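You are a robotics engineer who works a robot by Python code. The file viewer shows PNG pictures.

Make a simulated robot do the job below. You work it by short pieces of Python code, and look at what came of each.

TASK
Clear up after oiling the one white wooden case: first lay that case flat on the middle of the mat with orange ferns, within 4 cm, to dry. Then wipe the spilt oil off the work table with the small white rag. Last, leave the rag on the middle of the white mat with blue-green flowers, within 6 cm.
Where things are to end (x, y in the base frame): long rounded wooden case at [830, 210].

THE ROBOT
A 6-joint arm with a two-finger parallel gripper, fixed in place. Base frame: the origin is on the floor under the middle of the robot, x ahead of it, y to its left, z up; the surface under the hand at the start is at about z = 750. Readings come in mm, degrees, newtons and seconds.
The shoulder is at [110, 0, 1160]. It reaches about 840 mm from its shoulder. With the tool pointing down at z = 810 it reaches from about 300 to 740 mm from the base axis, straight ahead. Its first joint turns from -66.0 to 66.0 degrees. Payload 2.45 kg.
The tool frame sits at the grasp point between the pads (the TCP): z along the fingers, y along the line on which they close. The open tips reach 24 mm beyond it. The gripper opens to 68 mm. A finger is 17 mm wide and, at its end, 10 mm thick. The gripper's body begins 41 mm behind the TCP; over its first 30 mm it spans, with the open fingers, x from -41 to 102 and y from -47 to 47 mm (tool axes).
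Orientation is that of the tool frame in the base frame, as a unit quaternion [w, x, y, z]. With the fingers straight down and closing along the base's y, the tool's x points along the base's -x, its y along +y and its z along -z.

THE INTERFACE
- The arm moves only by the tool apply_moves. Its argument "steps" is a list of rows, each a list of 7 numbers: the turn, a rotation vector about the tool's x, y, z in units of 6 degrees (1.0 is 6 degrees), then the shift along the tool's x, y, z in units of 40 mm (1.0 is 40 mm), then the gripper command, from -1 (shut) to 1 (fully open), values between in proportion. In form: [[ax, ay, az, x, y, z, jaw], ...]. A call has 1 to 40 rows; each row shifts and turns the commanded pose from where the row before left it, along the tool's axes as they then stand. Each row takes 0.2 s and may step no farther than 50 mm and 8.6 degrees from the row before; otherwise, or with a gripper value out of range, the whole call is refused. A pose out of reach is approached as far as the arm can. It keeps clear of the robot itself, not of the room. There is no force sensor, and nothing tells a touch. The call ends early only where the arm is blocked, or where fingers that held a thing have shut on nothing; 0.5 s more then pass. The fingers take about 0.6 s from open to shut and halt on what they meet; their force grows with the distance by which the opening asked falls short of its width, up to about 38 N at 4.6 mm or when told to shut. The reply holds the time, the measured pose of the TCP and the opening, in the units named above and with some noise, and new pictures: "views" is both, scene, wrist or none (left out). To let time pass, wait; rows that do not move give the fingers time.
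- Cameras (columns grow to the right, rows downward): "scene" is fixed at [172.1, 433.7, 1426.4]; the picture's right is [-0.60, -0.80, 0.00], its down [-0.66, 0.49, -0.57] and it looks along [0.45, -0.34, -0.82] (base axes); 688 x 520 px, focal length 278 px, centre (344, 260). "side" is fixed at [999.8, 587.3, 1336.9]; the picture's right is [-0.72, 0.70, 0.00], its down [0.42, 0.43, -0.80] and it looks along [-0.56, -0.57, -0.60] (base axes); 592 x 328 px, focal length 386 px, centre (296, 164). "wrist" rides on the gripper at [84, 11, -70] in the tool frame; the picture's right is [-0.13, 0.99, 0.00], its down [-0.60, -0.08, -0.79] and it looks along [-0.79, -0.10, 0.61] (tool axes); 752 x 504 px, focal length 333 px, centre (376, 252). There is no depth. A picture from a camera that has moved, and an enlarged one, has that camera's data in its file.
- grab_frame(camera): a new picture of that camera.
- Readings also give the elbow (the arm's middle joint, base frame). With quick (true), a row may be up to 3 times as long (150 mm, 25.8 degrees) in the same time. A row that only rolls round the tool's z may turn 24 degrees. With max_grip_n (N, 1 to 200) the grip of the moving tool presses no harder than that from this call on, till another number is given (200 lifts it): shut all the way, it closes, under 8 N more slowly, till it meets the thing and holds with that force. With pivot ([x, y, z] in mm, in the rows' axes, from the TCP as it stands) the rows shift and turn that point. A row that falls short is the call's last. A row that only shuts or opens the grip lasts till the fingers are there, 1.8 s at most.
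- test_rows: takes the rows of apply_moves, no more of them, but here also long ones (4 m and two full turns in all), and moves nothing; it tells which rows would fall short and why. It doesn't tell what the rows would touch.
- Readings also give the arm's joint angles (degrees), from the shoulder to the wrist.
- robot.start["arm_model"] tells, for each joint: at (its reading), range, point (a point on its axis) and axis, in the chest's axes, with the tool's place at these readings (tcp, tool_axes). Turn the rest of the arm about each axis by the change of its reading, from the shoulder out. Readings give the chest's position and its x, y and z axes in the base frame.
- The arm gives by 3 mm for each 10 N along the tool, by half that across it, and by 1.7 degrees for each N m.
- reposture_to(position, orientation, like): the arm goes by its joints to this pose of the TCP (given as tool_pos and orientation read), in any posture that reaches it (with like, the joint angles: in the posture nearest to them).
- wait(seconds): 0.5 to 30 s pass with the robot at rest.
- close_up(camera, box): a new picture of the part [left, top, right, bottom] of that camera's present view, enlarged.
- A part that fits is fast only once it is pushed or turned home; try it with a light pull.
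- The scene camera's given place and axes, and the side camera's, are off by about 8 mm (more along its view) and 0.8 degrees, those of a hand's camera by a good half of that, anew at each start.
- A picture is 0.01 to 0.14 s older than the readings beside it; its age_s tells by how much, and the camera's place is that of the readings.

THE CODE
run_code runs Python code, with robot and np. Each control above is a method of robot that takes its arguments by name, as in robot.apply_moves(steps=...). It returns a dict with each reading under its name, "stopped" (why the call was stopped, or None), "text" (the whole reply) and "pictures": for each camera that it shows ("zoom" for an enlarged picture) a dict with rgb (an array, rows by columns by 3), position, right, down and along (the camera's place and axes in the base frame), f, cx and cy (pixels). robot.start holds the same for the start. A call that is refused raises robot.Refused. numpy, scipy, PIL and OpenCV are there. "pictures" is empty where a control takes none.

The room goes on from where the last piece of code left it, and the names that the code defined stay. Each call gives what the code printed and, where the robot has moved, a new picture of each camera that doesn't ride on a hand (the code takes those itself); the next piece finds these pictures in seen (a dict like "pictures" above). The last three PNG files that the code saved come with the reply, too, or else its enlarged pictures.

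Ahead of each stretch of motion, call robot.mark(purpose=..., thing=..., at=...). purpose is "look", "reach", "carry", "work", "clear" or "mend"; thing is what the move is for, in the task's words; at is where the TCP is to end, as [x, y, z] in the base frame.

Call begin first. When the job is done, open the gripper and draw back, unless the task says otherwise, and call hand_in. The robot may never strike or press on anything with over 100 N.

Request:
begin()

```text
The code runs in /workdir/runs/start0.
time: 0.0
tool_pos: [477.3, -5.1, 1007.4]
orientation: [-0.001, 0.0, 1.0, 0.0]
finger_gap: 67.8
joint angles: [0.8, 21.3, 0.0, 122.5, 0.0, 36.2, -0.8]
elbow: [252.1, -0.7, 1445.0]
chest position: [109.1, 0.4, 1160.1]
chest axes: [[1.0, 0.0, 0.0], [0.0, 1.0, 0.0], [0.0, 0.0, 1.0]]
at 0 s; pictures: scene, side
```

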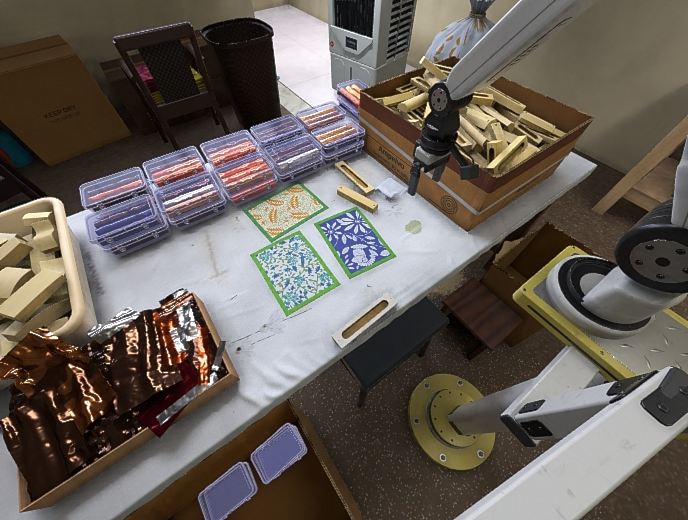

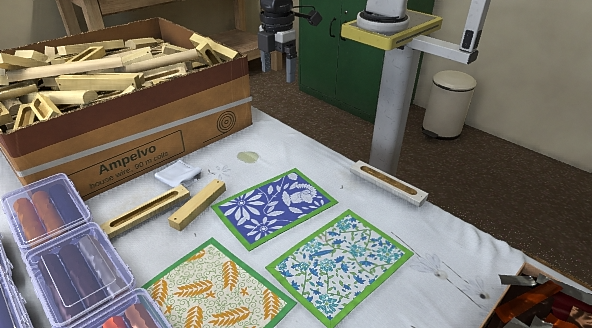

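```python
from PIL import Image
import json
print(robot.start.keys())
print(robot.start['arm_model'])
for k,p in robot.start['pictures'].items():
    print(k,{a:b for a,b in p.items() if a!='rgb'})
def save(p,n): Image.fromarray(np.asarray(p['rgb']).astype('uint8')).save(n)
Z={}
def zoom(cam,box,n):
    r=robot.close_up(camera=cam,box=box); p=r['pictures']['zoom']; Z[n]=p; save(p,n+'.png'); print(n,p['rgb'].shape,{a:b for a,b in p.items() if a!='rgb'}); return p
zoom('scene',[315,275,415,365],'case_sc')
zoom('side',[340,145,440,220],'case_sd')
r=robot.grab_frame(camera='wrist'); W0=r['pictures']['wrist']; save(W0,'w0.png')
```

```text
dict_keys(['stopped', 'text', 'time', 'tool_pos', 'orientation', 'finger_gap', 'joint angles', 'elbow', 'chest position', 'chest axes', 'pictures', 'arm_model'])
{'at': [0.8, 21.33, 0.0, 122.5, -0.01, 36.17, -0.8], 'range': [[-64.0, 64.0], [-18.0, 155.0], [0.0, 0.0], [2.0, 147.0], [-164.0, 164.0], [-115.0, 115.0], [-172.0, 172.0]], 'point': [[0.0, 0.0, -118.0], [0.0, 0.0, 0.0], [34.6, -0.5, 88.5], [141.9, -2.0, 284.7], [229.9, -3.2, 212.9], [367.6, -5.1, 24.5], [367.6, -5.2, -41.5]], 'axis': [[0.0, 0.0, -1.0], [0.014, 0.9999, 0.0], [0.0, 0.0, 0.0], [0.014, 0.9999, 0.0], [0.5901, -0.0083, -0.8073], [0.0139, 0.9999, -0.0001], [0.0, -0.0001, -1.0]], 'slides': [False, False, False, False, False, False, False], 'tcp': [367.6, -5.2, -152.5], 'tool_axes': [[-1.0, -0.0001, 0.0], [-0.0001, 1.0, -0.0001], [0.0, -0.0001, -1.0]]}
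scene {'position': array([ 172.1,  433.7, 1426.4]), 'right': array([-0.5979, -0.8016,  0.    ]), 'down': array([-0.6604,  0.4926, -0.5668]), 'along': array([ 0.4543, -0.3389, -0.8239]), 'f': 278.2, 'cx': 344.0, 'cy': 260.0, 'age_s': 0.053}
wrist {'position': array([ 394.2,    7.2, 1078. ]), 'right': array([1.287e-01, 9.916e-01, 7.000e-04]), 'down': array([ 0.6037, -0.079 ,  0.7933]), 'along': array([ 0.7867, -0.1017, -0.6088]), 'f': 333.3, 'cx': 376.0, 'cy': 252.0, 'age_s': 0.037}
side {'position': array([ 999.8,  587.3, 1336.9]), 'right': array([-0.7154,  0.6987,  0.    ]), 'down': array([ 0.4227,  0.4329, -0.7962]), 'along': array([-0.5563, -0.5696, -0.605 ]), 'f': 385.7, 'cx': 296.0, 'cy': 164.0, 'age_s': 0.046}
case_sc (520, 688, 3) {'position': array([ 172.1,  433.7, 1426.4]), 'right': array([-0.5979, -0.8016,  0.    ]), 'down': array([-0.6604,  0.4926, -0.5668]), 'along': array([ 0.4543, -0.3389, -0.8239]), 'f': 1607.3, 'cx': 222.7, 'cy': -86.7, 'age_s': 0.053}
case_sd (328, 592, 3) {'position': array([ 999.8,  587.3, 1336.9]), 'right': array([-0.7154,  0.6987,  0.    ]), 'down': array([ 0.4227,  0.4329, -0.7962]), 'along': array([-0.5563, -0.5696, -0.605 ]), 'f': 1686.9, 'cx': -115.1, 'cy': 83.1, 'age_s': 0.046}
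at 0 s; pictures: case_sc.png, case_sd.png, w0.png
```

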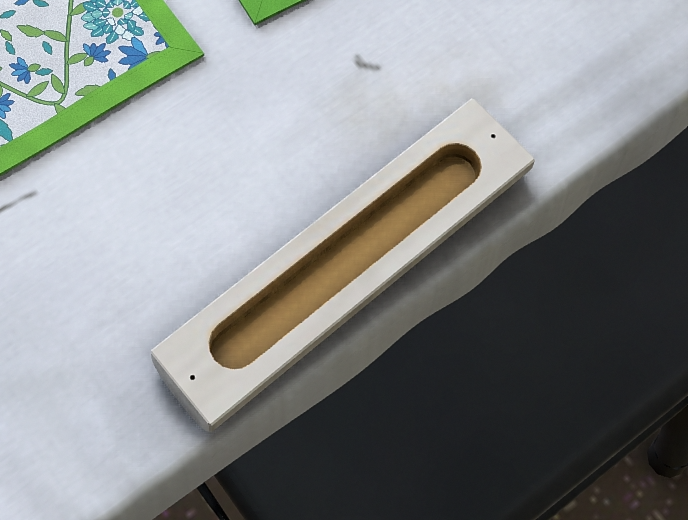

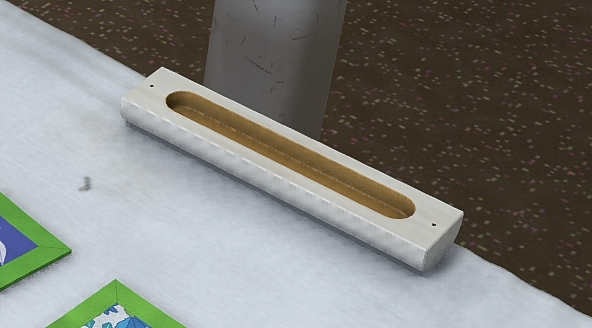

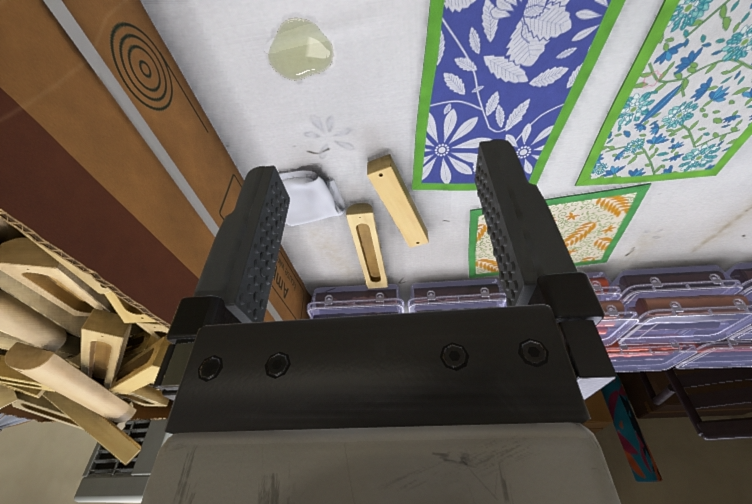

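```python
zoom('scene',[330,150,450,245],'rag_sc')
zoom('side',[140,135,280,220],'rag_sd')
zoom('wrist',[230,0,450,260],'rag_w')
```

```text
rag_sc (520, 688, 3) {'position': array([ 172.1,  433.7, 1426.4]), 'right': array([-0.5979, -0.8016,  0.    ]), 'down': array([-0.6604,  0.4926, -0.5668]), 'along': array([ 0.4543, -0.3389, -0.8239]), 'f': 1522.7, 'cx': 92.2, 'cy': 602.1, 'age_s': 0.053}
rag_sd (328, 592, 3) {'position': array([ 999.8,  587.3, 1336.9]), 'right': array([-0.7154,  0.6987,  0.    ]), 'down': array([ 0.4227,  0.4329, -0.7962]), 'along': array([-0.5563, -0.5696, -0.605 ]), 'f': 1488.5, 'cx': 627.9, 'cy': 111.9, 'age_s': 0.046}
rag_w (504, 752, 3) {'position': array([ 394.2,    7.2, 1078. ]), 'right': array([1.287e-01, 9.916e-01, 7.000e-04]), 'down': array([ 0.6037, -0.079 ,  0.7933]), 'along': array([ 0.7867, -0.1017, -0.6088]), 'f': 646.0, 'cx': 445.8, 'cy': 488.5, 'age_s': 0.037}
at 0 s; pictures: rag_sc.png, rag_sd.png, rag_w.png
```

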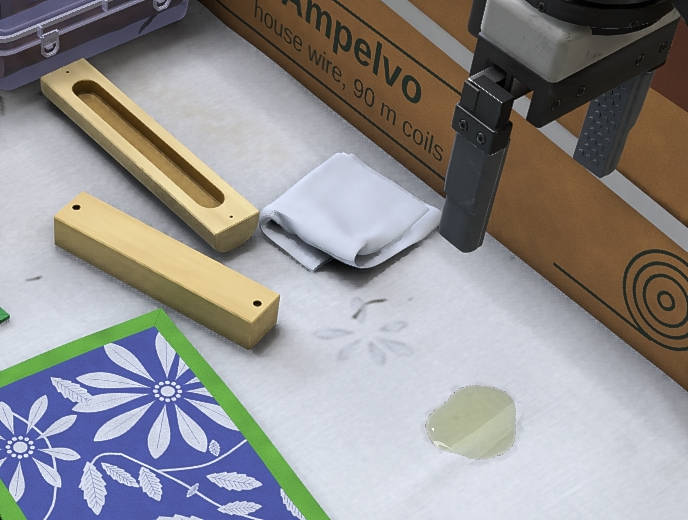

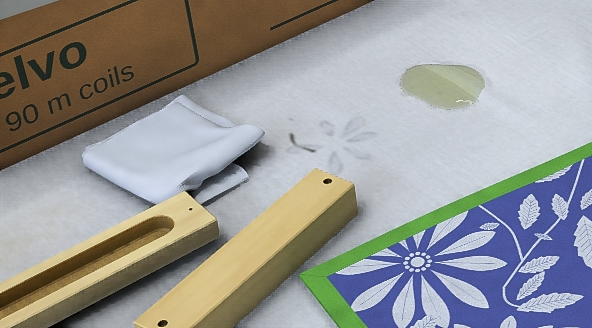

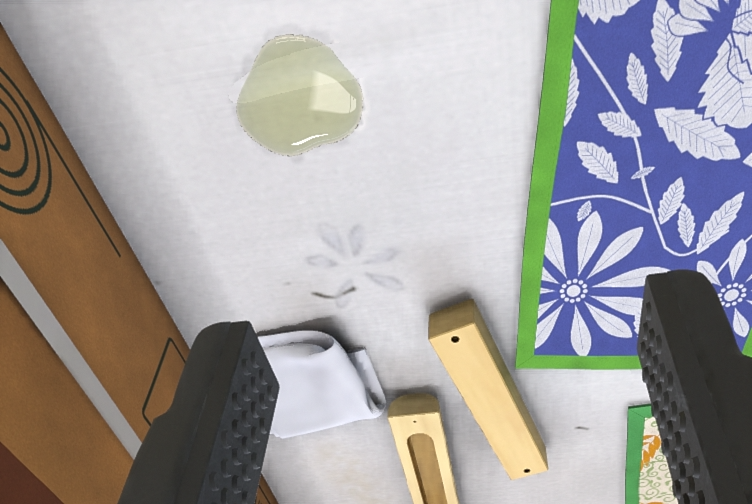

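```python
zoom('scene',[230,175,410,325],'mat_sc')
zoom('side',[130,160,430,328],'mat_sd')
zoom('wrist',[400,0,752,290],'mat_w')
```

```text
mat_sc (520, 688, 3) {'position': array([ 172.1,  433.7, 1426.4]), 'right': array([-0.5979, -0.8016,  0.    ]), 'down': array([-0.6604,  0.4926, -0.5668]), 'along': array([ 0.4543, -0.3389, -0.8239]), 'f': 964.4, 'cx': 427.2, 'cy': 294.7, 'age_s': 0.053}
mat_sd (328, 592, 3) {'position': array([ 999.8,  587.3, 1336.9]), 'right': array([-0.7154,  0.6987,  0.    ]), 'down': array([ 0.4227,  0.4329, -0.7962]), 'along': array([-0.5563, -0.5696, -0.605 ]), 'f': 753.1, 'cx': 327.2, 'cy': 7.8, 'age_s': 0.046}
mat_w (504, 752, 3) {'position': array([ 394.2,    7.2, 1078. ]), 'right': array([1.287e-01, 9.916e-01, 7.000e-04]), 'down': array([ 0.6037, -0.079 ,  0.7933]), 'along': array([ 0.7867, -0.1017, -0.6088]), 'f': 579.2, 'cx': 98.5, 'cy': 438.0, 'age_s': 0.037}
at 0 s; pictures: mat_sc.png, mat_sd.png, mat_w.png
```

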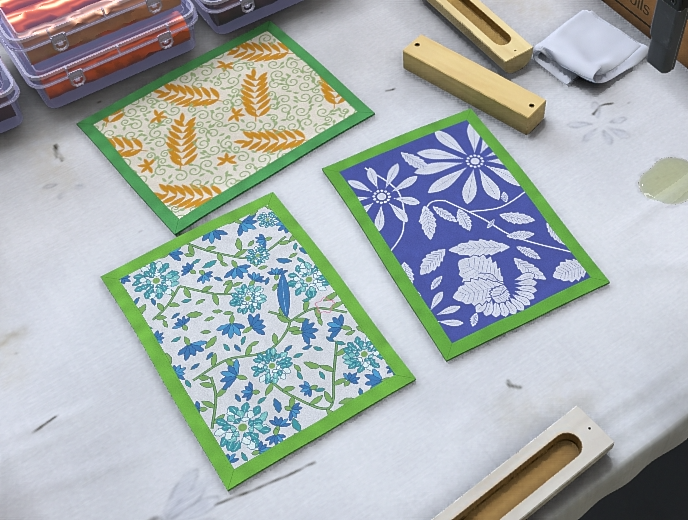

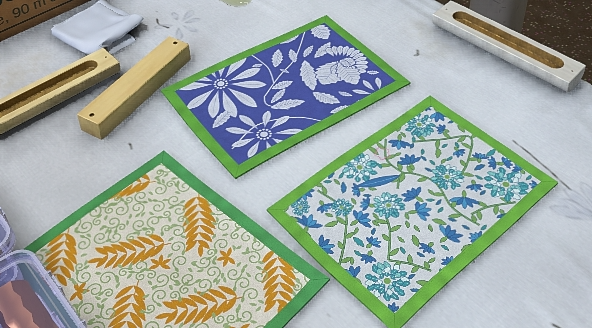

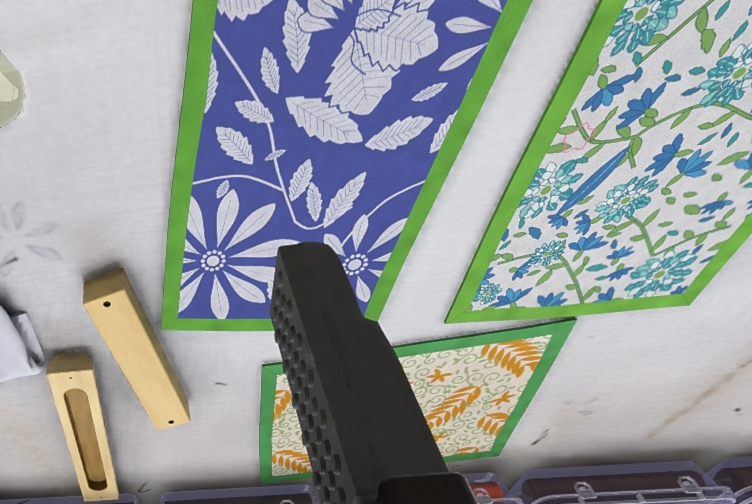

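```python
from scipy.spatial.transform import Rotation as Rot
from scipy.optimize import least_squares
np.set_printoptions(precision=1,suppress=True)
camof={'case_sc':'sc','rag_sc':'sc','mat_sc':'sc','case_sd':'sd','rag_sd':'sd','mat_sd':'sd','rag_w':'w','mat_w':'w'}
obs={
'B1':{'mat_sc':(471,108),'mat_sd':(162,90),'mat_w':(162,329)},
'B2':{'mat_sc':(322,168),'mat_sd':(236,177)},
'B3':{'mat_sc':(446,359),'mat_sd':(410,83)},
'B4':{'mat_sc':(609,282),'mat_sd':(326,15)},
'F1':{'mat_sc':(273,192),'mat_sd':(267,209),'mat_w':(445,322)},
'F2':{'mat_sc':(101,277),'mat_w':(690,305)},
'F3':{'mat_sc':(227,490),'mat_sd':(557,182)},
'F4':{'mat_sc':(415,379),'mat_sd':(431,96)},
'O1':{'mat_sc':(374,113),'mat_sd':(164,151),'mat_w':(262,365)},
'O2':{'mat_sc':(176,235),'mat_sd':(329,279),'mat_w':(576,317)},
'O3':{'mat_sc':(77,124),'mat_w':(503,455)},
'O4':{'mat_sc':(272,21),'mat_w':(261,482)},
'h1':{'rag_sc':(257,303),'rag_sd':(327,181),'rag_w':(455,339)},
'h2':{'rag_sc':(76,208),'rag_sd':(162,323),'rag_w':(527,470)},
'h3':{'rag_sc':(231,216),'rag_sd':(190,209),'rag_w':(414,421)},
'w1':{'case_sc':(493,136),'case_sd':(151,86)},
'w2':{'case_sc':(192,377),'case_sd':(434,225)},
'fl':{'rag_sc':(167,391),'rag_sd':(417,262),'rag_w':(573,290)},
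}
corr={c:np.zeros(6) for c in ['sc','sd','w']}
def cam(n,cr=None):
    p=Z[n]; d=(cr or corr)[camof[n]]
    R=np.array([p['right'],p['down'],p['along']]).T
    return p['position']+R@d[:3], R@Rot.from_rotvec(np.radians(d[3:])).as_matrix(), p
def proj(n,X,cr=None):
    o,R,p=cam(n,cr); v=(np.asarray(X)-o)@R
    return np.stack([p['cx']+p['f']*v[...,0]/v[...,2],p['cy']+p['f']*v[...,1]/v[...,2]],-1)
def ray(n,uv):
    o,R,p=cam(n); d=R@np.array([(uv[0]-p['cx'])/p['f'],(uv[1]-p['cy'])/p['f'],1]); return o,d/np.linalg.norm(d)
def onz(n,uv,z):
    o,d=ray(n,uv); return o+d*(z-o[2])/d[2]
def tri(o_):
    A=np.zeros((3,3));b=np.zeros(3)
    for n,uv in o_.items():
        o,d=ray(n,uv); M=np.eye(3)-np.outer(d,d); A+=M;b+=M@o
    return np.linalg.solve(A,b)
def bundle():
    global corr,PT
    names=list(obs); X0=np.array([tri(obs[k]) for k in names])
    def un(x): return {c:x[6*i:6*i+6] for i,c in enumerate(['sc','sd','w'])}, x[19:].reshape(-1,3)
    def res(x):
        cr,X=un(x); r=[]
        for c,s in [('sc',1),('sd',1),('w',.55)]:
            r+=list(cr[c]/(s*np.array([4.6,4.6,8,.46,.46,.46])))
        for k,P in zip(names,X):
            for n,uv in obs[k].items(): r+=list((proj(n,P,cr)-uv)/1.0)
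            if k[0] in 'BFO' or k=='fl': r.append((P[2]-x[18])/0.5)
        r.append((x[18]-752.5)/5)
        return np.array(r)
    s=least_squares(res,np.r_[np.zeros(18),752,X0.ravel()],loss='soft_l1',f_scale=2)
    corr,X=un(s.x); PT=dict(zip(names,X))
    print(s.cost,{c:np.round(v,2).tolist() for c,v in corr.items()},'matz',s.x[18])
    for k in names: print(k,PT[k],[np.round(proj(n,PT[k])-uv,1).tolist() for n,uv in obs[k].items()])
bundle()
for m in 'BFO': print(m,np.mean([PT[m+str(i)] for i in (1,2,3,4)],0))
```

```text
13.774632550333061 {'sc': [-1.55, 3.68, 1.21, -0.48, -0.72, -0.62], 'sd': [2.12, 0.42, 4.54, 0.45, 0.13, -0.37], 'w': [-0.96, 1.92, 0.09, -0.01, -0.42, 0.15]} matz 751.1084416550037
B1 [692.5  12.3 751.3] [[-0.6, 0.9], [-0.6, -0.0], [-0.4, -0.2]]
B2 [711.8 169.2 751.3] [[0.4, 0.8], [-0.5, 0.6]]
B3 [481.5 197.5 751.1] [[-0.2, 0.4], [-0.5, -0.3]]
B4 [461.4  40.3 751.1] [[0.0, -0.2], [0.2, -0.0]]
F1 [714.4 220.  751.1] [[0.5, 0.0], [-0.1, 0.2], [0.3, 0.2]]
F2 [720.4 387.4 751.1] [[-0.3, -0.7], [-0.1, -0.7]]
F3 [486.7 394.6 751.2] [[0.6, -0.3], [0.5, 0.7]]
F4 [481.2 228.3 751.2] [[-0.1, 0.4], [-0.5, -0.0]]
O1 [742.5  90.3 751. ] [[0.5, 0.2], [-0.1, -0.1], [0.4, 0.5]]
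O2 [723.3 314.1 750.6] [[0.2, -0.6], [0.3, -0.6], [0.5, 0.7]]
O3 [897.4 329.8 751.4] [[-0.6, 0.8], [-0.9, -0.3]]
O4 [915.2 103.  751.2] [[-0.4, 0.3], [-0.5, -0.1]]
h1 [646.2 -23.4 772.5] [[-0.4, -0.1], [0.0, -0.2], [-0.2, -0.3]]
h2 [777.4  14.7 772.3] [[0.3, -0.9], [0.6, 0.6], [-0.2, 0.0]]
h3 [716.5 -60.7 769.3] [[0.1, 0.1], [-0.2, -0.1], [0.2, -0.0]]
w1 [362.  152.7 769.9] [[-0.0, 0.0], [-0.1, -0.0]]
w2 [351.7 325.1 770.7] [[-0.0, 0.0], [-0.1, -0.0]]
fl [637.4  49.2 750.7] [[0.1, -0.4], [0.3, -0.6], [0.4, 0.4]]
B [586.8 104.8 751.2]
F [600.6 307.6 751.2]
O [819.6 209.3 751. ]
at 0 s; pictures: none, as the robot has not moved
```

```python
for uv in [(472,98),(535,159),(210,426),(151,351)]: print('case sc',onz('case_sc',uv,770.3))
for uv in [(162,67),(463,211),(426,251),(122,96)]: print('case sd',onz('case_sd',uv,770.3))
for uv in [(427,430),(445,400),(475,385),(508,393),(518,420),(510,448),(480,459),(445,450)]: print('oil',onz('rag_sc',uv,749))
for uv in [(236,105),(255,62),(290,34),(330,48),(363,100),(345,138),(295,156),(255,140)]: print('oilw',onz('rag_w',uv,749))
for a,b in [((343,152),(182,95)),((441,212),(265,133)),((260,210),(82,155)),((314,270),(248,177))]:
    print(onz('rag_sc',a,760),onz('rag_sd',b,760))
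print('box',onz('rag_sc',(200,0),749),onz('rag_sc',(688,395),749),onz('rag_sd',(0,170),749),onz('rag_sd',(373,0),749))
zoom('scene',[368,168,418,208],'rag_sc2');camof['rag_sc2']='sc'
zoom('side',[145,150,215,195],'rag_sd2');camof['rag_sd2']='sd'
zoom('wrist',[260,155,370,235],'rag_w2');camof['rag_w2']='w'
```

```text
case sc [381.9 147.9 770.3]
case sc [342.4 145.2 770.3]
case sc [331.2 330.6 770.3]
case sc [370.7 332.4 770.3]
case sd [343.8 146.1 770.3]
case sd [331.1 329.4 770.3]
case sd [371.2 332.5 770.3]
case sd [381.3 147.7 770.3]
oil [526.1 -54.8 749. ]
oil [536.9 -79.1 749. ]
oil [ 535.1 -101.5  749. ]
oil [ 519.1 -112.8  749. ]
oil [ 500.7 -102.7  749. ]
oil [488.2 -84.  749. ]
oil [492.4 -64.4 749. ]
oil [509.  -52.9 749. ]
oilw [ 512.8 -111.   749. ]
oilw [496.7 -95.4 749. ]
oilw [488.4 -76.2 749. ]
oilw [496.  -60.3 749. ]
oilw [518.8 -50.8 749. ]
oilw [534.4 -63.7 749. ]
oilw [539.5 -90.8 749. ]
oilw [ 529.3 -107.9  749. ]
[ 728.8 -165.5  760. ] [ 655.4 -175.2  760. ]
[ 648.7 -177.8  760. ] [ 639.  -103.4  760. ]
[717.8 -86.2 760. ] [ 732.8 -162.3  760. ]
[656.4 -78.7 760. ] [670.8 -73.2 760. ]
box [ 925.9 -201.6  749. ] [ 455.9 -197.   749. ] [ 771.7 -198.   749. ] [ 487.2 -197.5  749. ]
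rag_sc2 (520, 688, 3) {'position': array([ 172.1,  433.7, 1426.4]), 'right': array([-0.6, -0.8,  0. ]), 'down': array([-0.7,  0.5, -0.6]), 'along': array([ 0.5, -0.3, -0.8]), 'f': 3616.4, 'cx': -293.0, 'cy': 1196.0, 'age_s': 0.053}
rag_sd2 (328, 592, 3) {'position': array([ 999.8,  587.3, 1336.9]), 'right': array([-0.7,  0.7,  0. ]), 'down': array([ 0.4,  0.4, -0.8]), 'along': array([-0.6, -0.6, -0.6]), 'f': 2811.5, 'cx': 1141.5, 'cy': 102.0, 'age_s': 0.046}
rag_w2 (504, 752, 3) {'position': array([ 394.2,    7.2, 1078. ]), 'right': array([0.1, 1. , 0. ]), 'down': array([ 0.6, -0.1,  0.8]), 'along': array([ 0.8, -0.1, -0.6]), 'f': 2099.5, 'cx': 760.3, 'cy': 611.1, 'age_s': 0.037}
at 0 s; pictures: rag_sc2.png, rag_sd2.png, rag_w2.png
```

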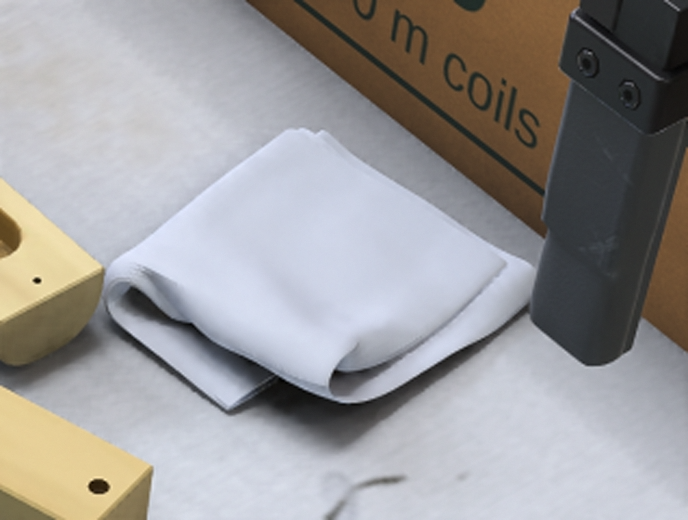

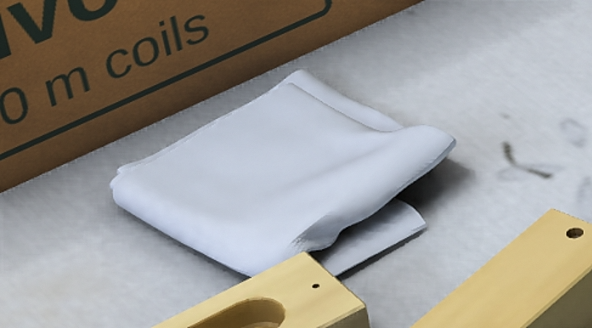

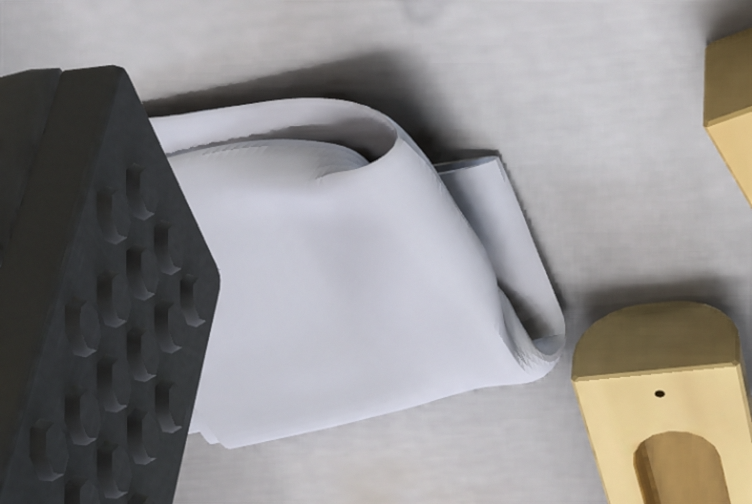

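```python
from scipy.spatial.transform import Slerp
def Rq(q): return Rot.from_quat([q[1],q[2],q[3],q[0]])
def ori(az,tilt=0):
    # tool x heads to azimuth az; fingers lean by tilt toward az
    a=np.array([np.cos(np.radians(az)),np.sin(np.radians(az)),0]);t=np.radians(tilt);up=np.array([0,0,1.])
    z=a*np.sin(t)-up*np.cos(t); x=a*np.cos(t)+up*np.sin(t)
    return Rot.from_matrix(np.array([x,np.cross(z,x),z]).T)
def dirv(az): return np.array([np.cos(np.radians(az)),np.sin(np.radians(az)),0])
cmd={'p':np.array([477.0,-5.0,1007.5]),'R':ori(180),'j':1.0}
def rows_of(poses,start=None):
    s=start or cmd; p,R=s['p'],s['R']; rows=[]
    for (q,S,j) in poses:
        rows.append([*(np.degrees((R.inv()*S).as_rotvec())/6),*(R.inv().apply(np.asarray(q)-p)/40),float(j)]); p,R=np.asarray(q,float),S
    return [[float(v) for v in r] for r in rows]
def bez(P,t):
    P=[np.asarray(p,float) for p in P]
    while len(P)>1: P=[a*(1-t)+b*t for a,b in zip(P,P[1:])]
    return P[0]
def path(ctrl,R1=None,j1=None,v=35,w=7,start=None,rspan=(0,1),nmin=2):
    s=start or cmd; R1=s['R'] if R1 is None else R1; j1=s['j'] if j1 is None else j1
    P=[s['p']]+list(ctrl); T=np.linspace(0,1,400); X=np.array([bez(P,t) for t in T])
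    L=np.r_[0,np.cumsum(np.linalg.norm(np.diff(X,axis=0),axis=1))]+T*1e-6
    sl=Slerp([0,1],Rot.concatenate([s['R'],R1]))
    for n in range(nmin,200):
        u=np.arange(1,n+1)/n; e=0.35*u+0.65*(u*u*(3-2*u))
        out=[(bez(P,np.interp(x*L[-1],L,T)),sl(float(np.clip((x-rspan[0])/(rspan[1]-rspan[0]),0,1))),s['j']+(j1-s['j'])*min(x,1)) for x in e]
        r=np.array(rows_of(out,s))
        if np.linalg.norm(r[:,:3],axis=1).max()*6<=w and np.linalg.norm(r[:,3:6],axis=1).max()*40<=v: return out
def endof(ps): return {'p':np.asarray(ps[-1][0],float),'R':ps[-1][1],'j':ps[-1][2]}
def go(poses,**kw):
    global cmd,last
    r=robot.apply_moves(steps=rows_of(poses),**kw); last=r; cmd=endof(poses)
    print('stopped',r['stopped'],'t',r['time'],'pos',r['tool_pos'],'err',np.array(r['tool_pos'])-cmd['p'],'rot err',np.degrees((Rq(r['orientation'])*cmd['R'].inv()).as_rotvec()),'gap',r['finger_gap'],'q',r['joint angles'])
    return r
def grab(c,n):
    p=robot.grab_frame(camera=c)['pictures'][c]; Z[n]=p; camof[n]={'wrist':'w','scene':'sc','side':'sd'}[c]; save(p,n+'.png'); return p
def zoom(c,box,n):
    p=robot.close_up(camera=c,box=[int(b) for b in box])['pictures']['zoom']; Z[n]=p; camof[n]={'wrist':'w','scene':'sc','side':'sd'}[c]; save(p,n+'.png'); return p
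C=np.array([356.7,239,777.]); az0=93.4; d=55; TILT=40
G=C-d*dirv(az0)
pre=G+np.array([0,0,65])-25*dirv(az0)
p1=path([pre+np.array([5,-35,80]),pre],ori(az0,TILT))
p2=path([G],start=endof(p1),v=20)
PL=np.array([827,210,780.])-d*dirv(45)
p3=path([G+[0,0,130],PL+[-40,0,120],PL+[0,0,15]],ori(45,TILT),start=endof(p2))
p4=path([PL],start=endof(p3))
print(len(p1),len(p2),len(p3))
print(robot.test_rows(steps=rows_of(p1+p2))['text'])
print(robot.test_rows(steps=rows_of(p1[3::4]+[p1[-1],p2[-1]]+p3+p4))['text'])
# carton rim, plastic boxes
Z['s0']=robot.start['pictures']['scene'];camof['s0']='sc';Z['d0']=robot.start['pictures']['side'];camof['d0']='sd'
print('rim corner',tri({'s0':(491,194),'d0':(247,56)}))
print('boxes',onz('mat_sc',(55,107),749),onz('mat_sc',(195,46),749),onz('mat_sc',(222,35),749))
```

```text
18 5 19
every row is in reach
every row is in reach
rim corner [ 395.4 -198.1  937. ]
boxes [934.3 336.3 749. ] [931.2 184.6 749. ] [929.5 154.1 749. ]
at 0 s; pictures: scene, side
```

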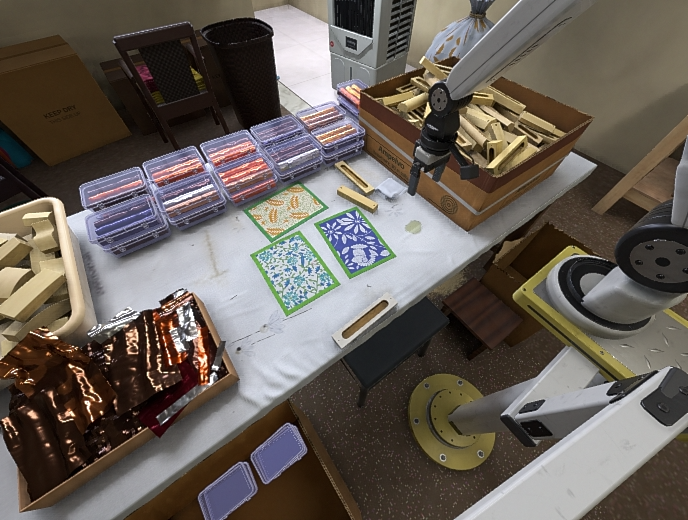

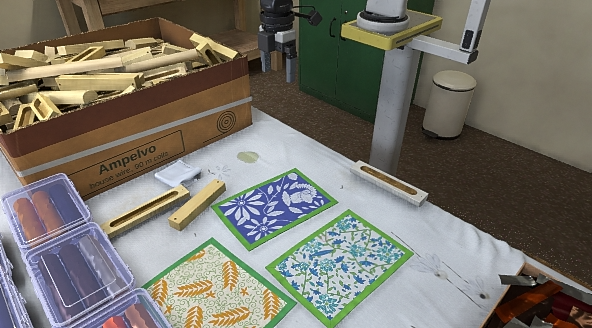

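```python
AM=robot.start['arm_model']; CH=np.array([109.5,0.2,1160.])
def fk(q):
    R=np.eye(3);t=np.zeros(3); pts=[]
    for i in range(7):
        p=np.array(AM['point'][i]); pts.append(R@p+t+CH)
        if i==2: continue
        a=np.array(AM['axis'][i]); Ri=Rot.from_rotvec(a/np.linalg.norm(a)*np.radians(q[i]-AM['at'][i])).as_matrix()
        t=t+R@(p-Ri@p); R=R@Ri
    return R@np.array(AM['tcp'])+t+CH, Rot.from_matrix(R@np.array(AM['tool_axes']).T), pts
def ik(p,R,q0):
    def f(q):
        a,b,_=fk(q); return np.r_[a-p,200*(b*R.inv()).as_rotvec(),1e-3*(q-q0)]
    s=least_squares(f,np.array(q0,float)); return s.x,np.linalg.norm(s.fun[:6])
def jpath(ps,q=None,every=2):
    q=np.array(q if q is not None else last['joint angles'],float)
    for i,(p,R,j) in enumerate(ps):
        q,e=ik(p,R,q)
        if i%every==0 or i==len(ps)-1: print(i,np.asarray(p),q,round(e,1))
    return q
jpath(p1+p2+p3+p4,AM['at'])
```

```text
0 [ 473.1   -0.5 1004.5] [  0.5  21.6   0.  122.9   1.3  36.4   0.6] 0.0
2 [460.7  14.2 994.5] [ -0.5  22.6  -0.  124.    5.8  36.7   4.6] 0.0
4 [443.9  34.4 979.9] [ -1.8  24.2  -0.  125.8  13.2  36.4   8.9] 0.0
6 [424.7  58.3 961.4] [ -3.1  26.7  -0.  128.   23.8  35.2  11.9] 0.0
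8 [405.2  83.6 939.7] [ -4.4  30.3  -0.  130.4  38.3  33.4  11.5] 0.0
10 [387.6 108.2 915.6] [ -5.9  35.2  -0.  132.6  56.7  32.3   6.6] 0.0
12 [373.9 129.7 890.5] [ -7.4  41.2  -0.  133.7  76.2  33.3  -1. ] 0.0
14 [365.5 146.1 866.7] [ -8.8  47.5  -0.  133.7  92.   36.5  -6.9] 0.0
16 [362.  156.4 848.1] [ -9.7  52.6  -0.  132.8 101.6  40.   -9.6] 0.0
18 [361.2 162.6 833.1] [-10.7  56.1  -0.  131.3 105.7  41.5 -11.2] 0.0
20 [360.5 174.9 801. ] [-13.3  62.7   0.  127.  110.7  42.6 -14.2] 0.0
22 [360.  184.1 777. ] [-15.3  67.4  -0.  123.5 113.6  43.4 -15.7] 0.0
24 [366.3 183.9 804.2] [-15.2  62.   -0.  127.  114.2  43.  -12.9] 0.0
26 [397.  182.9 836.5] [-13.9  55.4   0.  127.5 110.8  41.   -4.2] 0.0
28 [449.4 181.1 859.4] [-12.1  51.7   0.  122.6 104.8  38.2   8.5] 0.0
30 [513.5 179.1 871.5] [-10.5  52.    0.  113.8  98.6  35.7  22.3] 0.0
32 [582.1 176.9 873.9] [ -9.5  55.5   0.  102.   92.3  33.1  36.5] 0.0
34 [649.3 174.8 867.6] [-8.8 61.7  0.  88.  84.9 30.6 51.4] 0.0
36 [709.5 173.  853.1] [-8.5 69.8  0.  72.3 75.6 28.7 67.5] 0.0
38 [756.2 171.7 831.1] [-8.4 79.5  0.  55.5 64.8 28.  84. ] 0.0
40 [782.8 171.2 805.4] [-8.5 89.1  0.  40.1 55.4 28.5 97.6] 0.0
42 [788.1 171.1 787.5] [ -8.6  94.4   0.   32.6  51.8  29.  102.5] 0.0
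43 [788.1 171.1 780. ] [ -8.6  96.4   0.   30.   50.9  29.4 103.5] 0.0
at 0 s; pictures: none, as the robot has not moved
```

```python
robot.mark(purpose='reach',thing='white wooden case',at=G.tolist())
r=go(p1)
grab('wrist','w1'); zoom('scene',[310,240,430,360],'c1_sc'); zoom('side',[310,100,460,220],'c1_sd');
```

```text
stopped None t 4.1 pos [361.6, 158.7, 841.3] err [ 0.2 -0.4 -0.7] rot err [0.  0.1 0.2] gap 67.8 q [-9.8, 54.2, 0.0, 132.3, 103.7, 41.2, -9.9]
at 4 s; pictures: scene, side, w1.png, c1_sc.png, c1_sd.png
```

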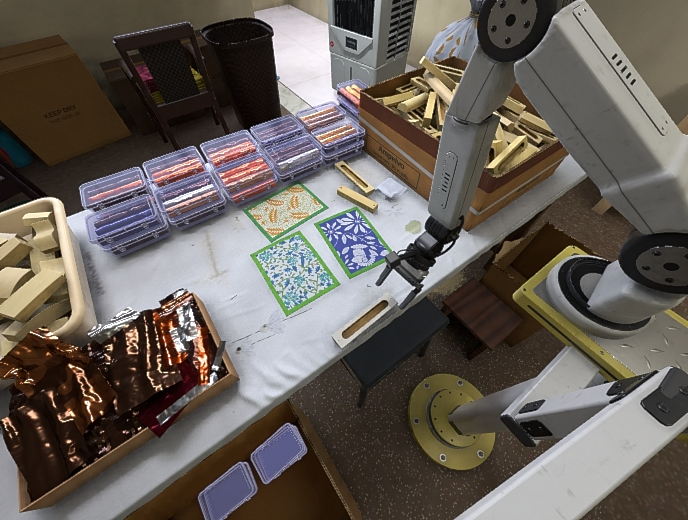

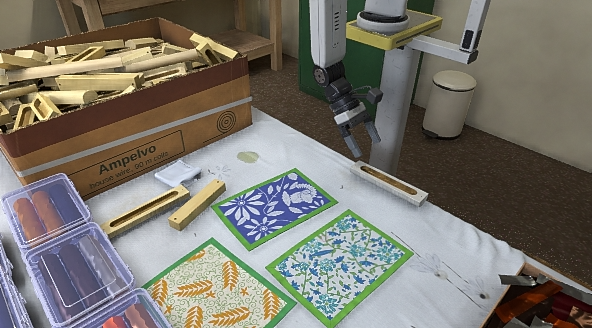

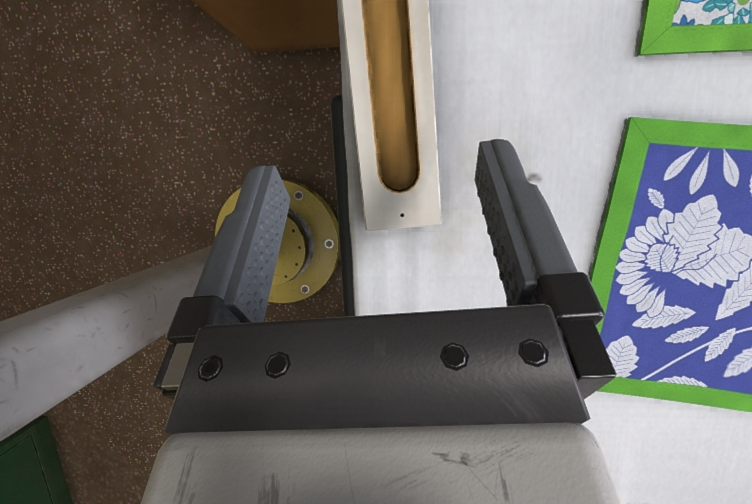

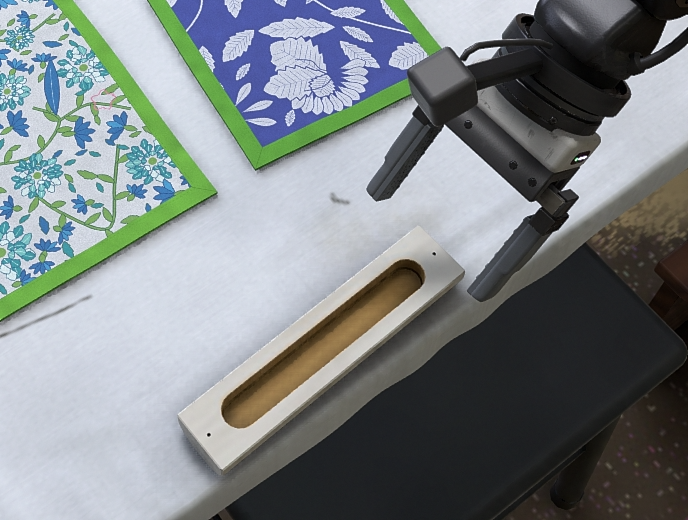

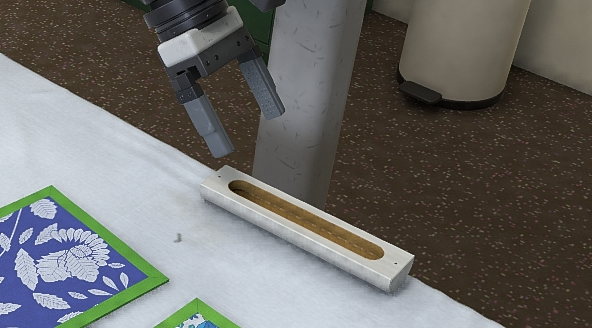

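```python
print(proj('w1',PT['w1']),proj('w1',PT['B3']),proj('w1',PT['F4']))
obs['w1']['w1']=(402,215); obs['B3']['w1']=(628,117); obs['F4']['w1']=(639,56)
bundle()
for m in 'BFO': print(m,np.mean([PT[m+str(i)] for i in (1,2,3,4)],0))
Rm=Rq(r['orientation']);tp=np.array(r['tool_pos'])
for s in (-1,1):
    for x in (-8.5,8.5):
        for y in (34,44):
            X=tp+Rm.apply([x,s*y,24]); print(s,x,y,proj('c1_sc',X),proj('c1_sd',X),proj('w1',X))
print(onz('w1',(366,230),PT['w1'][2]),onz('w1',(442,224),PT['w1'][2]),onz('w1',(343,0),PT['w1'][2]),onz('w1',(429,0),PT['w1'][2]))
```

```text
[392.4 226.1] [614.2 132.1] [620.3  69.6]
18.876774048989187 {'sc': [-5.34, 1.61, 1.82, -0.35, -0.74, -0.61], 'sd': [-0.27, 0.96, -1.88, 0.33, 0.03, -0.33], 'w': [-0.31, 6.39, 3.35, -0.04, -0.39, 0.12]} matz 751.6707740414557
B1 [699.   12.5 751.9] [[-0.5, 0.9], [-0.6, -0.0], [-0.4, -0.2]]
B2 [718.2 169.9 751.9] [[0.4, 0.8], [-0.6, 0.6]]
B3 [486.6 199.  751.7] [[-0.4, 1.4], [0.4, -0.4], [0.6, 0.7]]
B4 [467.3  40.9 751.6] [[-0.0, -0.3], [0.3, -0.1]]
F1 [720.8 220.8 751.7] [[0.5, 0.1], [-0.2, 0.3], [0.3, 0.1]]
F2 [726.6 388.7 751.7] [[-0.4, -0.5], [-0.1, -0.7]]
F3 [492.4 395.8 751.7] [[0.5, -0.2], [0.4, 0.6]]
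F4 [487.8 228.5 751.7] [[-0.0, -0.8], [-1.3, -0.1], [-0.7, -0.7]]
O1 [749.2  90.7 751.6] [[0.6, 0.2], [-0.1, -0.1], [0.4, 0.5]]
O2 [729.6 315.1 751.2] [[0.1, -0.5], [0.2, -0.6], [0.5, 0.7]]
O3 [904.4 331.  752. ] [[-0.7, 1.0], [-1.1, -0.3]]
O4 [922.6 103.5 751.8] [[-0.5, 0.4], [-0.6, -0.1]]
h1 [652.6 -23.4 773.1] [[-0.2, -0.2], [-0.1, -0.1], [-0.0, -0.3]]
h2 [784.1  14.9 773.1] [[0.4, -0.9], [0.6, 0.7], [-0.1, 0.1]]
h3 [723.1 -60.7 770. ] [[0.2, 0.1], [-0.2, -0.1], [0.3, -0.1]]
w1 [367.7 153.5 770.2] [[-0.2, -0.0], [0.2, 0.0], [-0.1, 0.3]]
w2 [357.2 326.2 771. ] [[-0.1, 0.1], [-0.1, -0.1]]
fl [643.8  49.5 751.2] [[0.2, -0.5], [0.2, -0.6], [0.5, 0.4]]
B [592.8 105.6 751.8]
F [606.9 308.5 751.7]
O [826.4 210.1 751.6]
-1 -8.5 34 [478.1 281. ] [264.  120.7] [297.4 201.6]
-1 -8.5 44 [491.4 294. ] [270.3 116.1] [273.4 204. ]
-1 8.5 34 [464.4 286.5] [278.3 115.9] [282.2 167.3]
-1 8.5 44 [477.9 299.8] [284.5 111.2] [255.6 170.3]
1 -8.5 34 [391.9 197. ] [219.5 153.9] [471.9 184. ]
1 -8.5 44 [379.9 185.3] [212.6 159. ] [499.3 181.2]
1 8.5 34 [377.2 200.5] [233.7 149.4] [476.5 145.3]
1 8.5 44 [365.  188.5] [226.9 154.6] [507.3 141.8]
[348.1 146.1 770.2] [388.8 148.3 770.2] [342.2 256.2 770.2] [382.4 253.  770.2]
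at 4 s; pictures: none, as the robot has not moved
```

```python
C=np.array([362.6,239.8,777.5]); G=C-d*dirv(az0)
robot.mark(purpose='reach',thing='white wooden case',at=G.tolist())
ps=path([G],v=20); ps.append((G,ps[-1][1],-1.0))
r=go(ps)
grab('wrist','w2'); zoom('scene',[310,240,430,360],'c2_sc'); zoom('side',[310,100,460,220],'c2_sd');
```

```text
stopped None t 6.5 pos [365.2, 183.8, 778.6] err [-0.7 -1.1  1.1] rot err [ 0.1 -0.   0.2] gap 39.0 q [-15.2, 67.3, 0.0, 122.5, 112.2, 43.0, -14.2]
at 7 s; pictures: scene, side, w2.png, c2_sc.png, c2_sd.png
```

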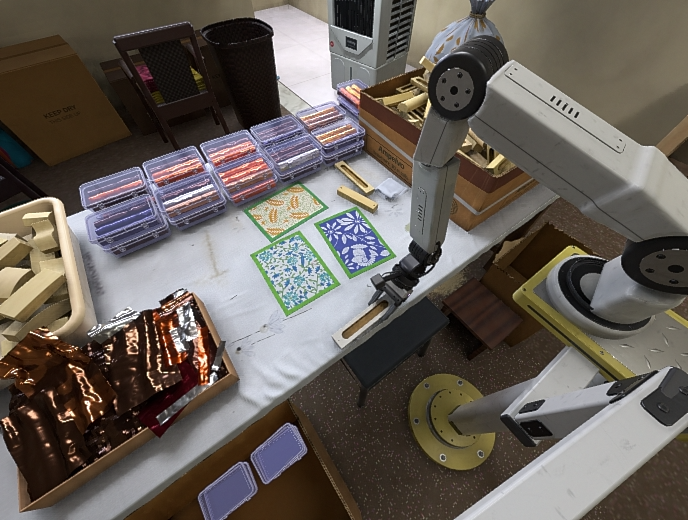

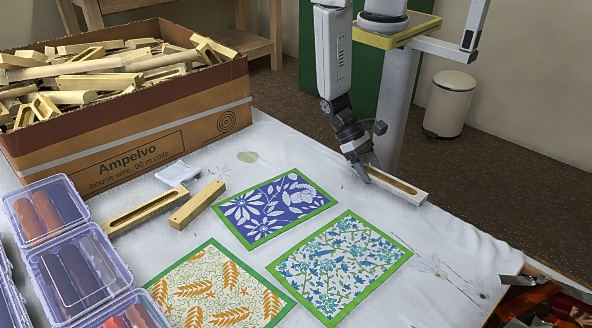

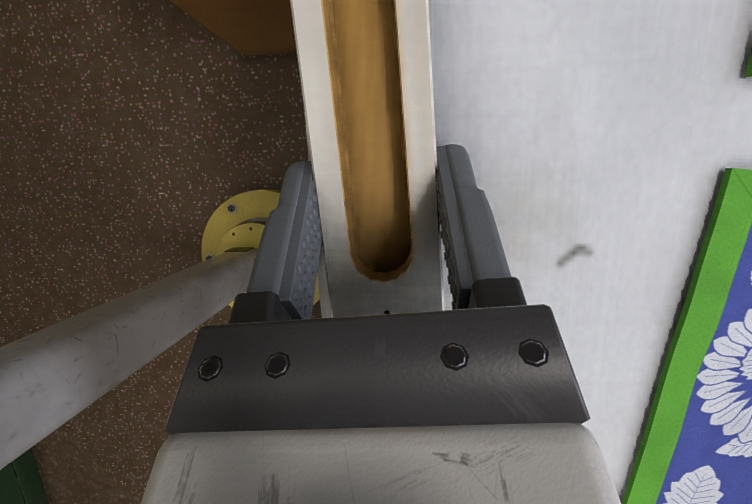

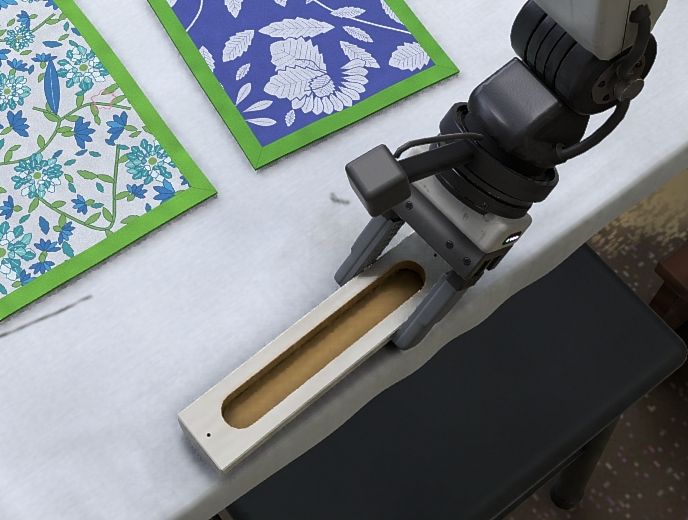

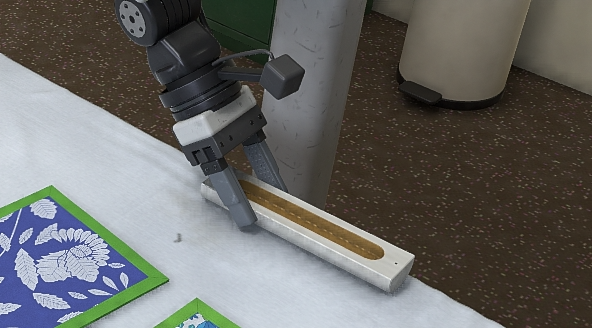

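```python
PL=np.array([827,210,780.5])-56*dirv(45)
robot.mark(purpose='carry',thing='white wooden case',at=PL.tolist())
ps=path([G+[0,0,120],PL+[-50,0,100],PL+[0,0,22]],ori(45,TILT),v=32,rspan=(0.06,1))
r=go(ps)
grab('wrist','w3'); zoom('scene',[235,160,355,260],'c3_sc'); zoom('side',[120,190,320,328],'c3_sd');
```

```text
stopped None t 11.0 pos [787.2, 170.9, 803.8] err [-0.2  0.5  1.3] rot err [-0.   0.3 -0.2] gap 39.0 q [-8.6, 90.5, 0.0, 37.7, 53.2, 28.4, 101.2]
at 11 s; pictures: scene, side, w3.png, c3_sc.png, c3_sd.png
```

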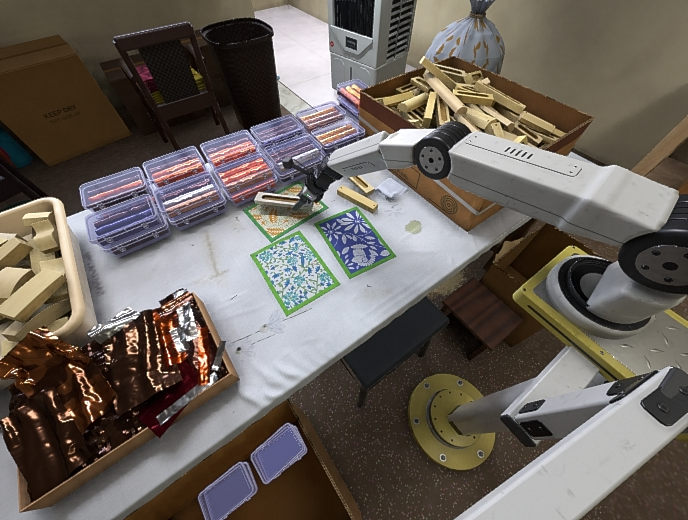

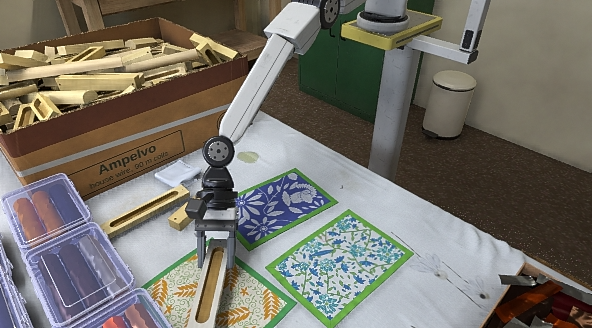

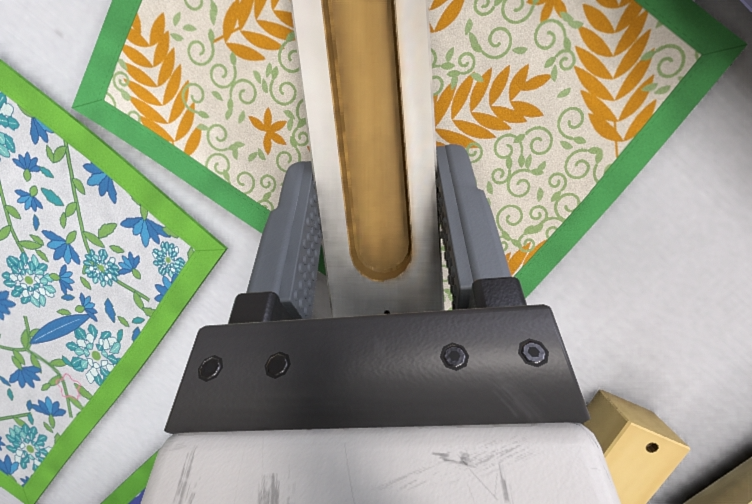

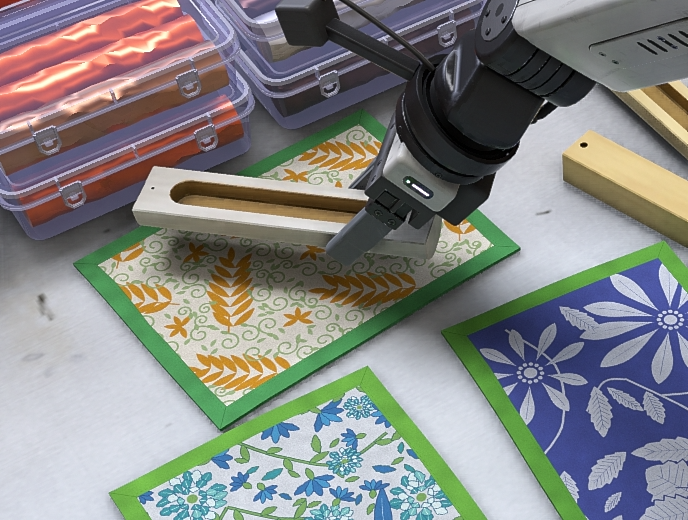

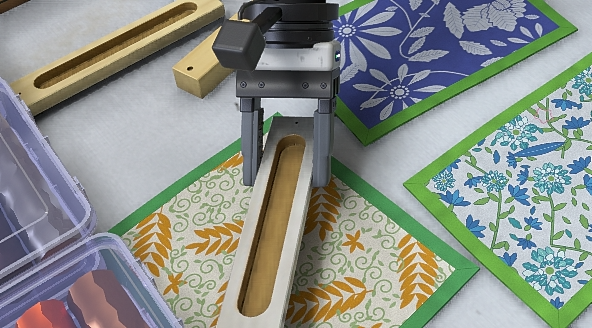

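```python
print(proj('w3',PT['O2']),proj('w3',PT['F1']),proj('w3',PT['O4']),proj('w3',PT['h2']))
obs['O2']['w3']=(71,108);obs['F1']['w3']=(228,249);obs['O4']['w3']=(747,45);obs['h2']['w3']=(652,447);obs['B3']['w2']=(726,168)
bundle()
PL[2]=779.3
r=go(path([PL],v=10))
robot.mark(purpose='clear',thing='white wooden case',at=PL.tolist())
r=go([(PL,cmd['R'],0.75)])
grab('wrist','w4'); zoom('scene',[235,160,355,260],'c4_sc');
```

```text
[ 81.1 111.6] [229.1 248.5] [740.6  51. ] [652.5 443.4]
31.382819927322377 {'sc': [-2.27, 1.61, 1.75, -0.32, -0.98, -0.66], 'sd': [-0.82, 1.84, -1.56, 0.43, 0.07, -0.43], 'w': [-0.83, 4.95, 4.92, -0.31, -0.13, 0.09]} matz 752.7316444519874
B1 [699.3  13.6 753. ] [[-0.5, 0.9], [-0.7, 0.1], [-0.4, -0.4]]
B2 [718.2 170.6 753. ] [[0.5, 0.9], [-0.6, 0.7]]
B3 [487.  198.5 752.9] [[0.1, 0.5], [-0.3, -0.7], [4.2, 1.7], [-1.2, -1.2]]
B4 [467.6  41.4 752.7] [[0.0, -0.3], [0.3, 0.0]]
F1 [721.3 220.9 752.4] [[0.8, -0.2], [-0.9, 0.6], [-0.6, 0.4], [-1.6, 0.1]]
F2 [726.4 389.2 752.7] [[-0.2, -0.6], [-0.0, -0.6]]
F3 [492.  395.7 752.8] [[0.5, -0.3], [0.6, 0.5]]
F4 [486.8 228.3 752.5] [[1.0, -0.1], [-1.0, -0.5], [0.1, -0.9]]
O1 [749.3  91.7 752.7] [[0.6, 0.3], [-0.2, 0.0], [0.4, 0.4]]
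O2 [729.7 316.1 752.5] [[-0.4, -0.6], [0.5, -0.1], [1.4, 1.1], [0.7, 0.5]]
O3 [904.5 332.4 753.1] [[-0.9, 1.1], [-1.4, -0.4]]
O4 [923.7 105.  752.9] [[-0.9, 0.2], [-1.0, -0.0], [-0.1, 0.0]]
h1 [652.8 -22.3 774.3] [[-0.3, -0.2], [-0.0, -0.1], [-0.1, -0.3]]
h2 [783.9  16.4 774.4] [[0.4, -0.5], [1.2, 0.4], [-0.0, -0.1], [0.6, -0.3]]
h3 [723.3 -59.2 771.3] [[0.1, 0.2], [-0.2, -0.1], [0.1, 0.0]]
w1 [367.8 153.8 771.5] [[-0.6, 0.0], [0.4, 0.1], [-0.2, 1.0]]
w2 [356.9 325.8 772. ] [[-0.2, 0.2], [-0.3, -0.2]]
fl [644.   50.3 752.3] [[0.3, -0.5], [0.1, -0.5], [0.7, 0.2]]
stopped None t 12.0 pos [787.5, 169.3, 779.6] err [ 0.1 -1.1  0.3] rot err [-0.   0.3 -0.2] gap 39.0 q [-8.5, 96.0, 0.0, 30.8, 51.3, 29.3, 103.1]
stopped None t 12.5 pos [787.6, 169.3, 779.8] err [ 0.2 -1.1  0.5] rot err [-0.   0.3 -0.2] gap 59.0 q [-8.5, 96.0, 0.0, 30.8, 51.3, 29.3, 103.1]
at 13 s; pictures: scene, side, w4.png, c4_sc.png
```

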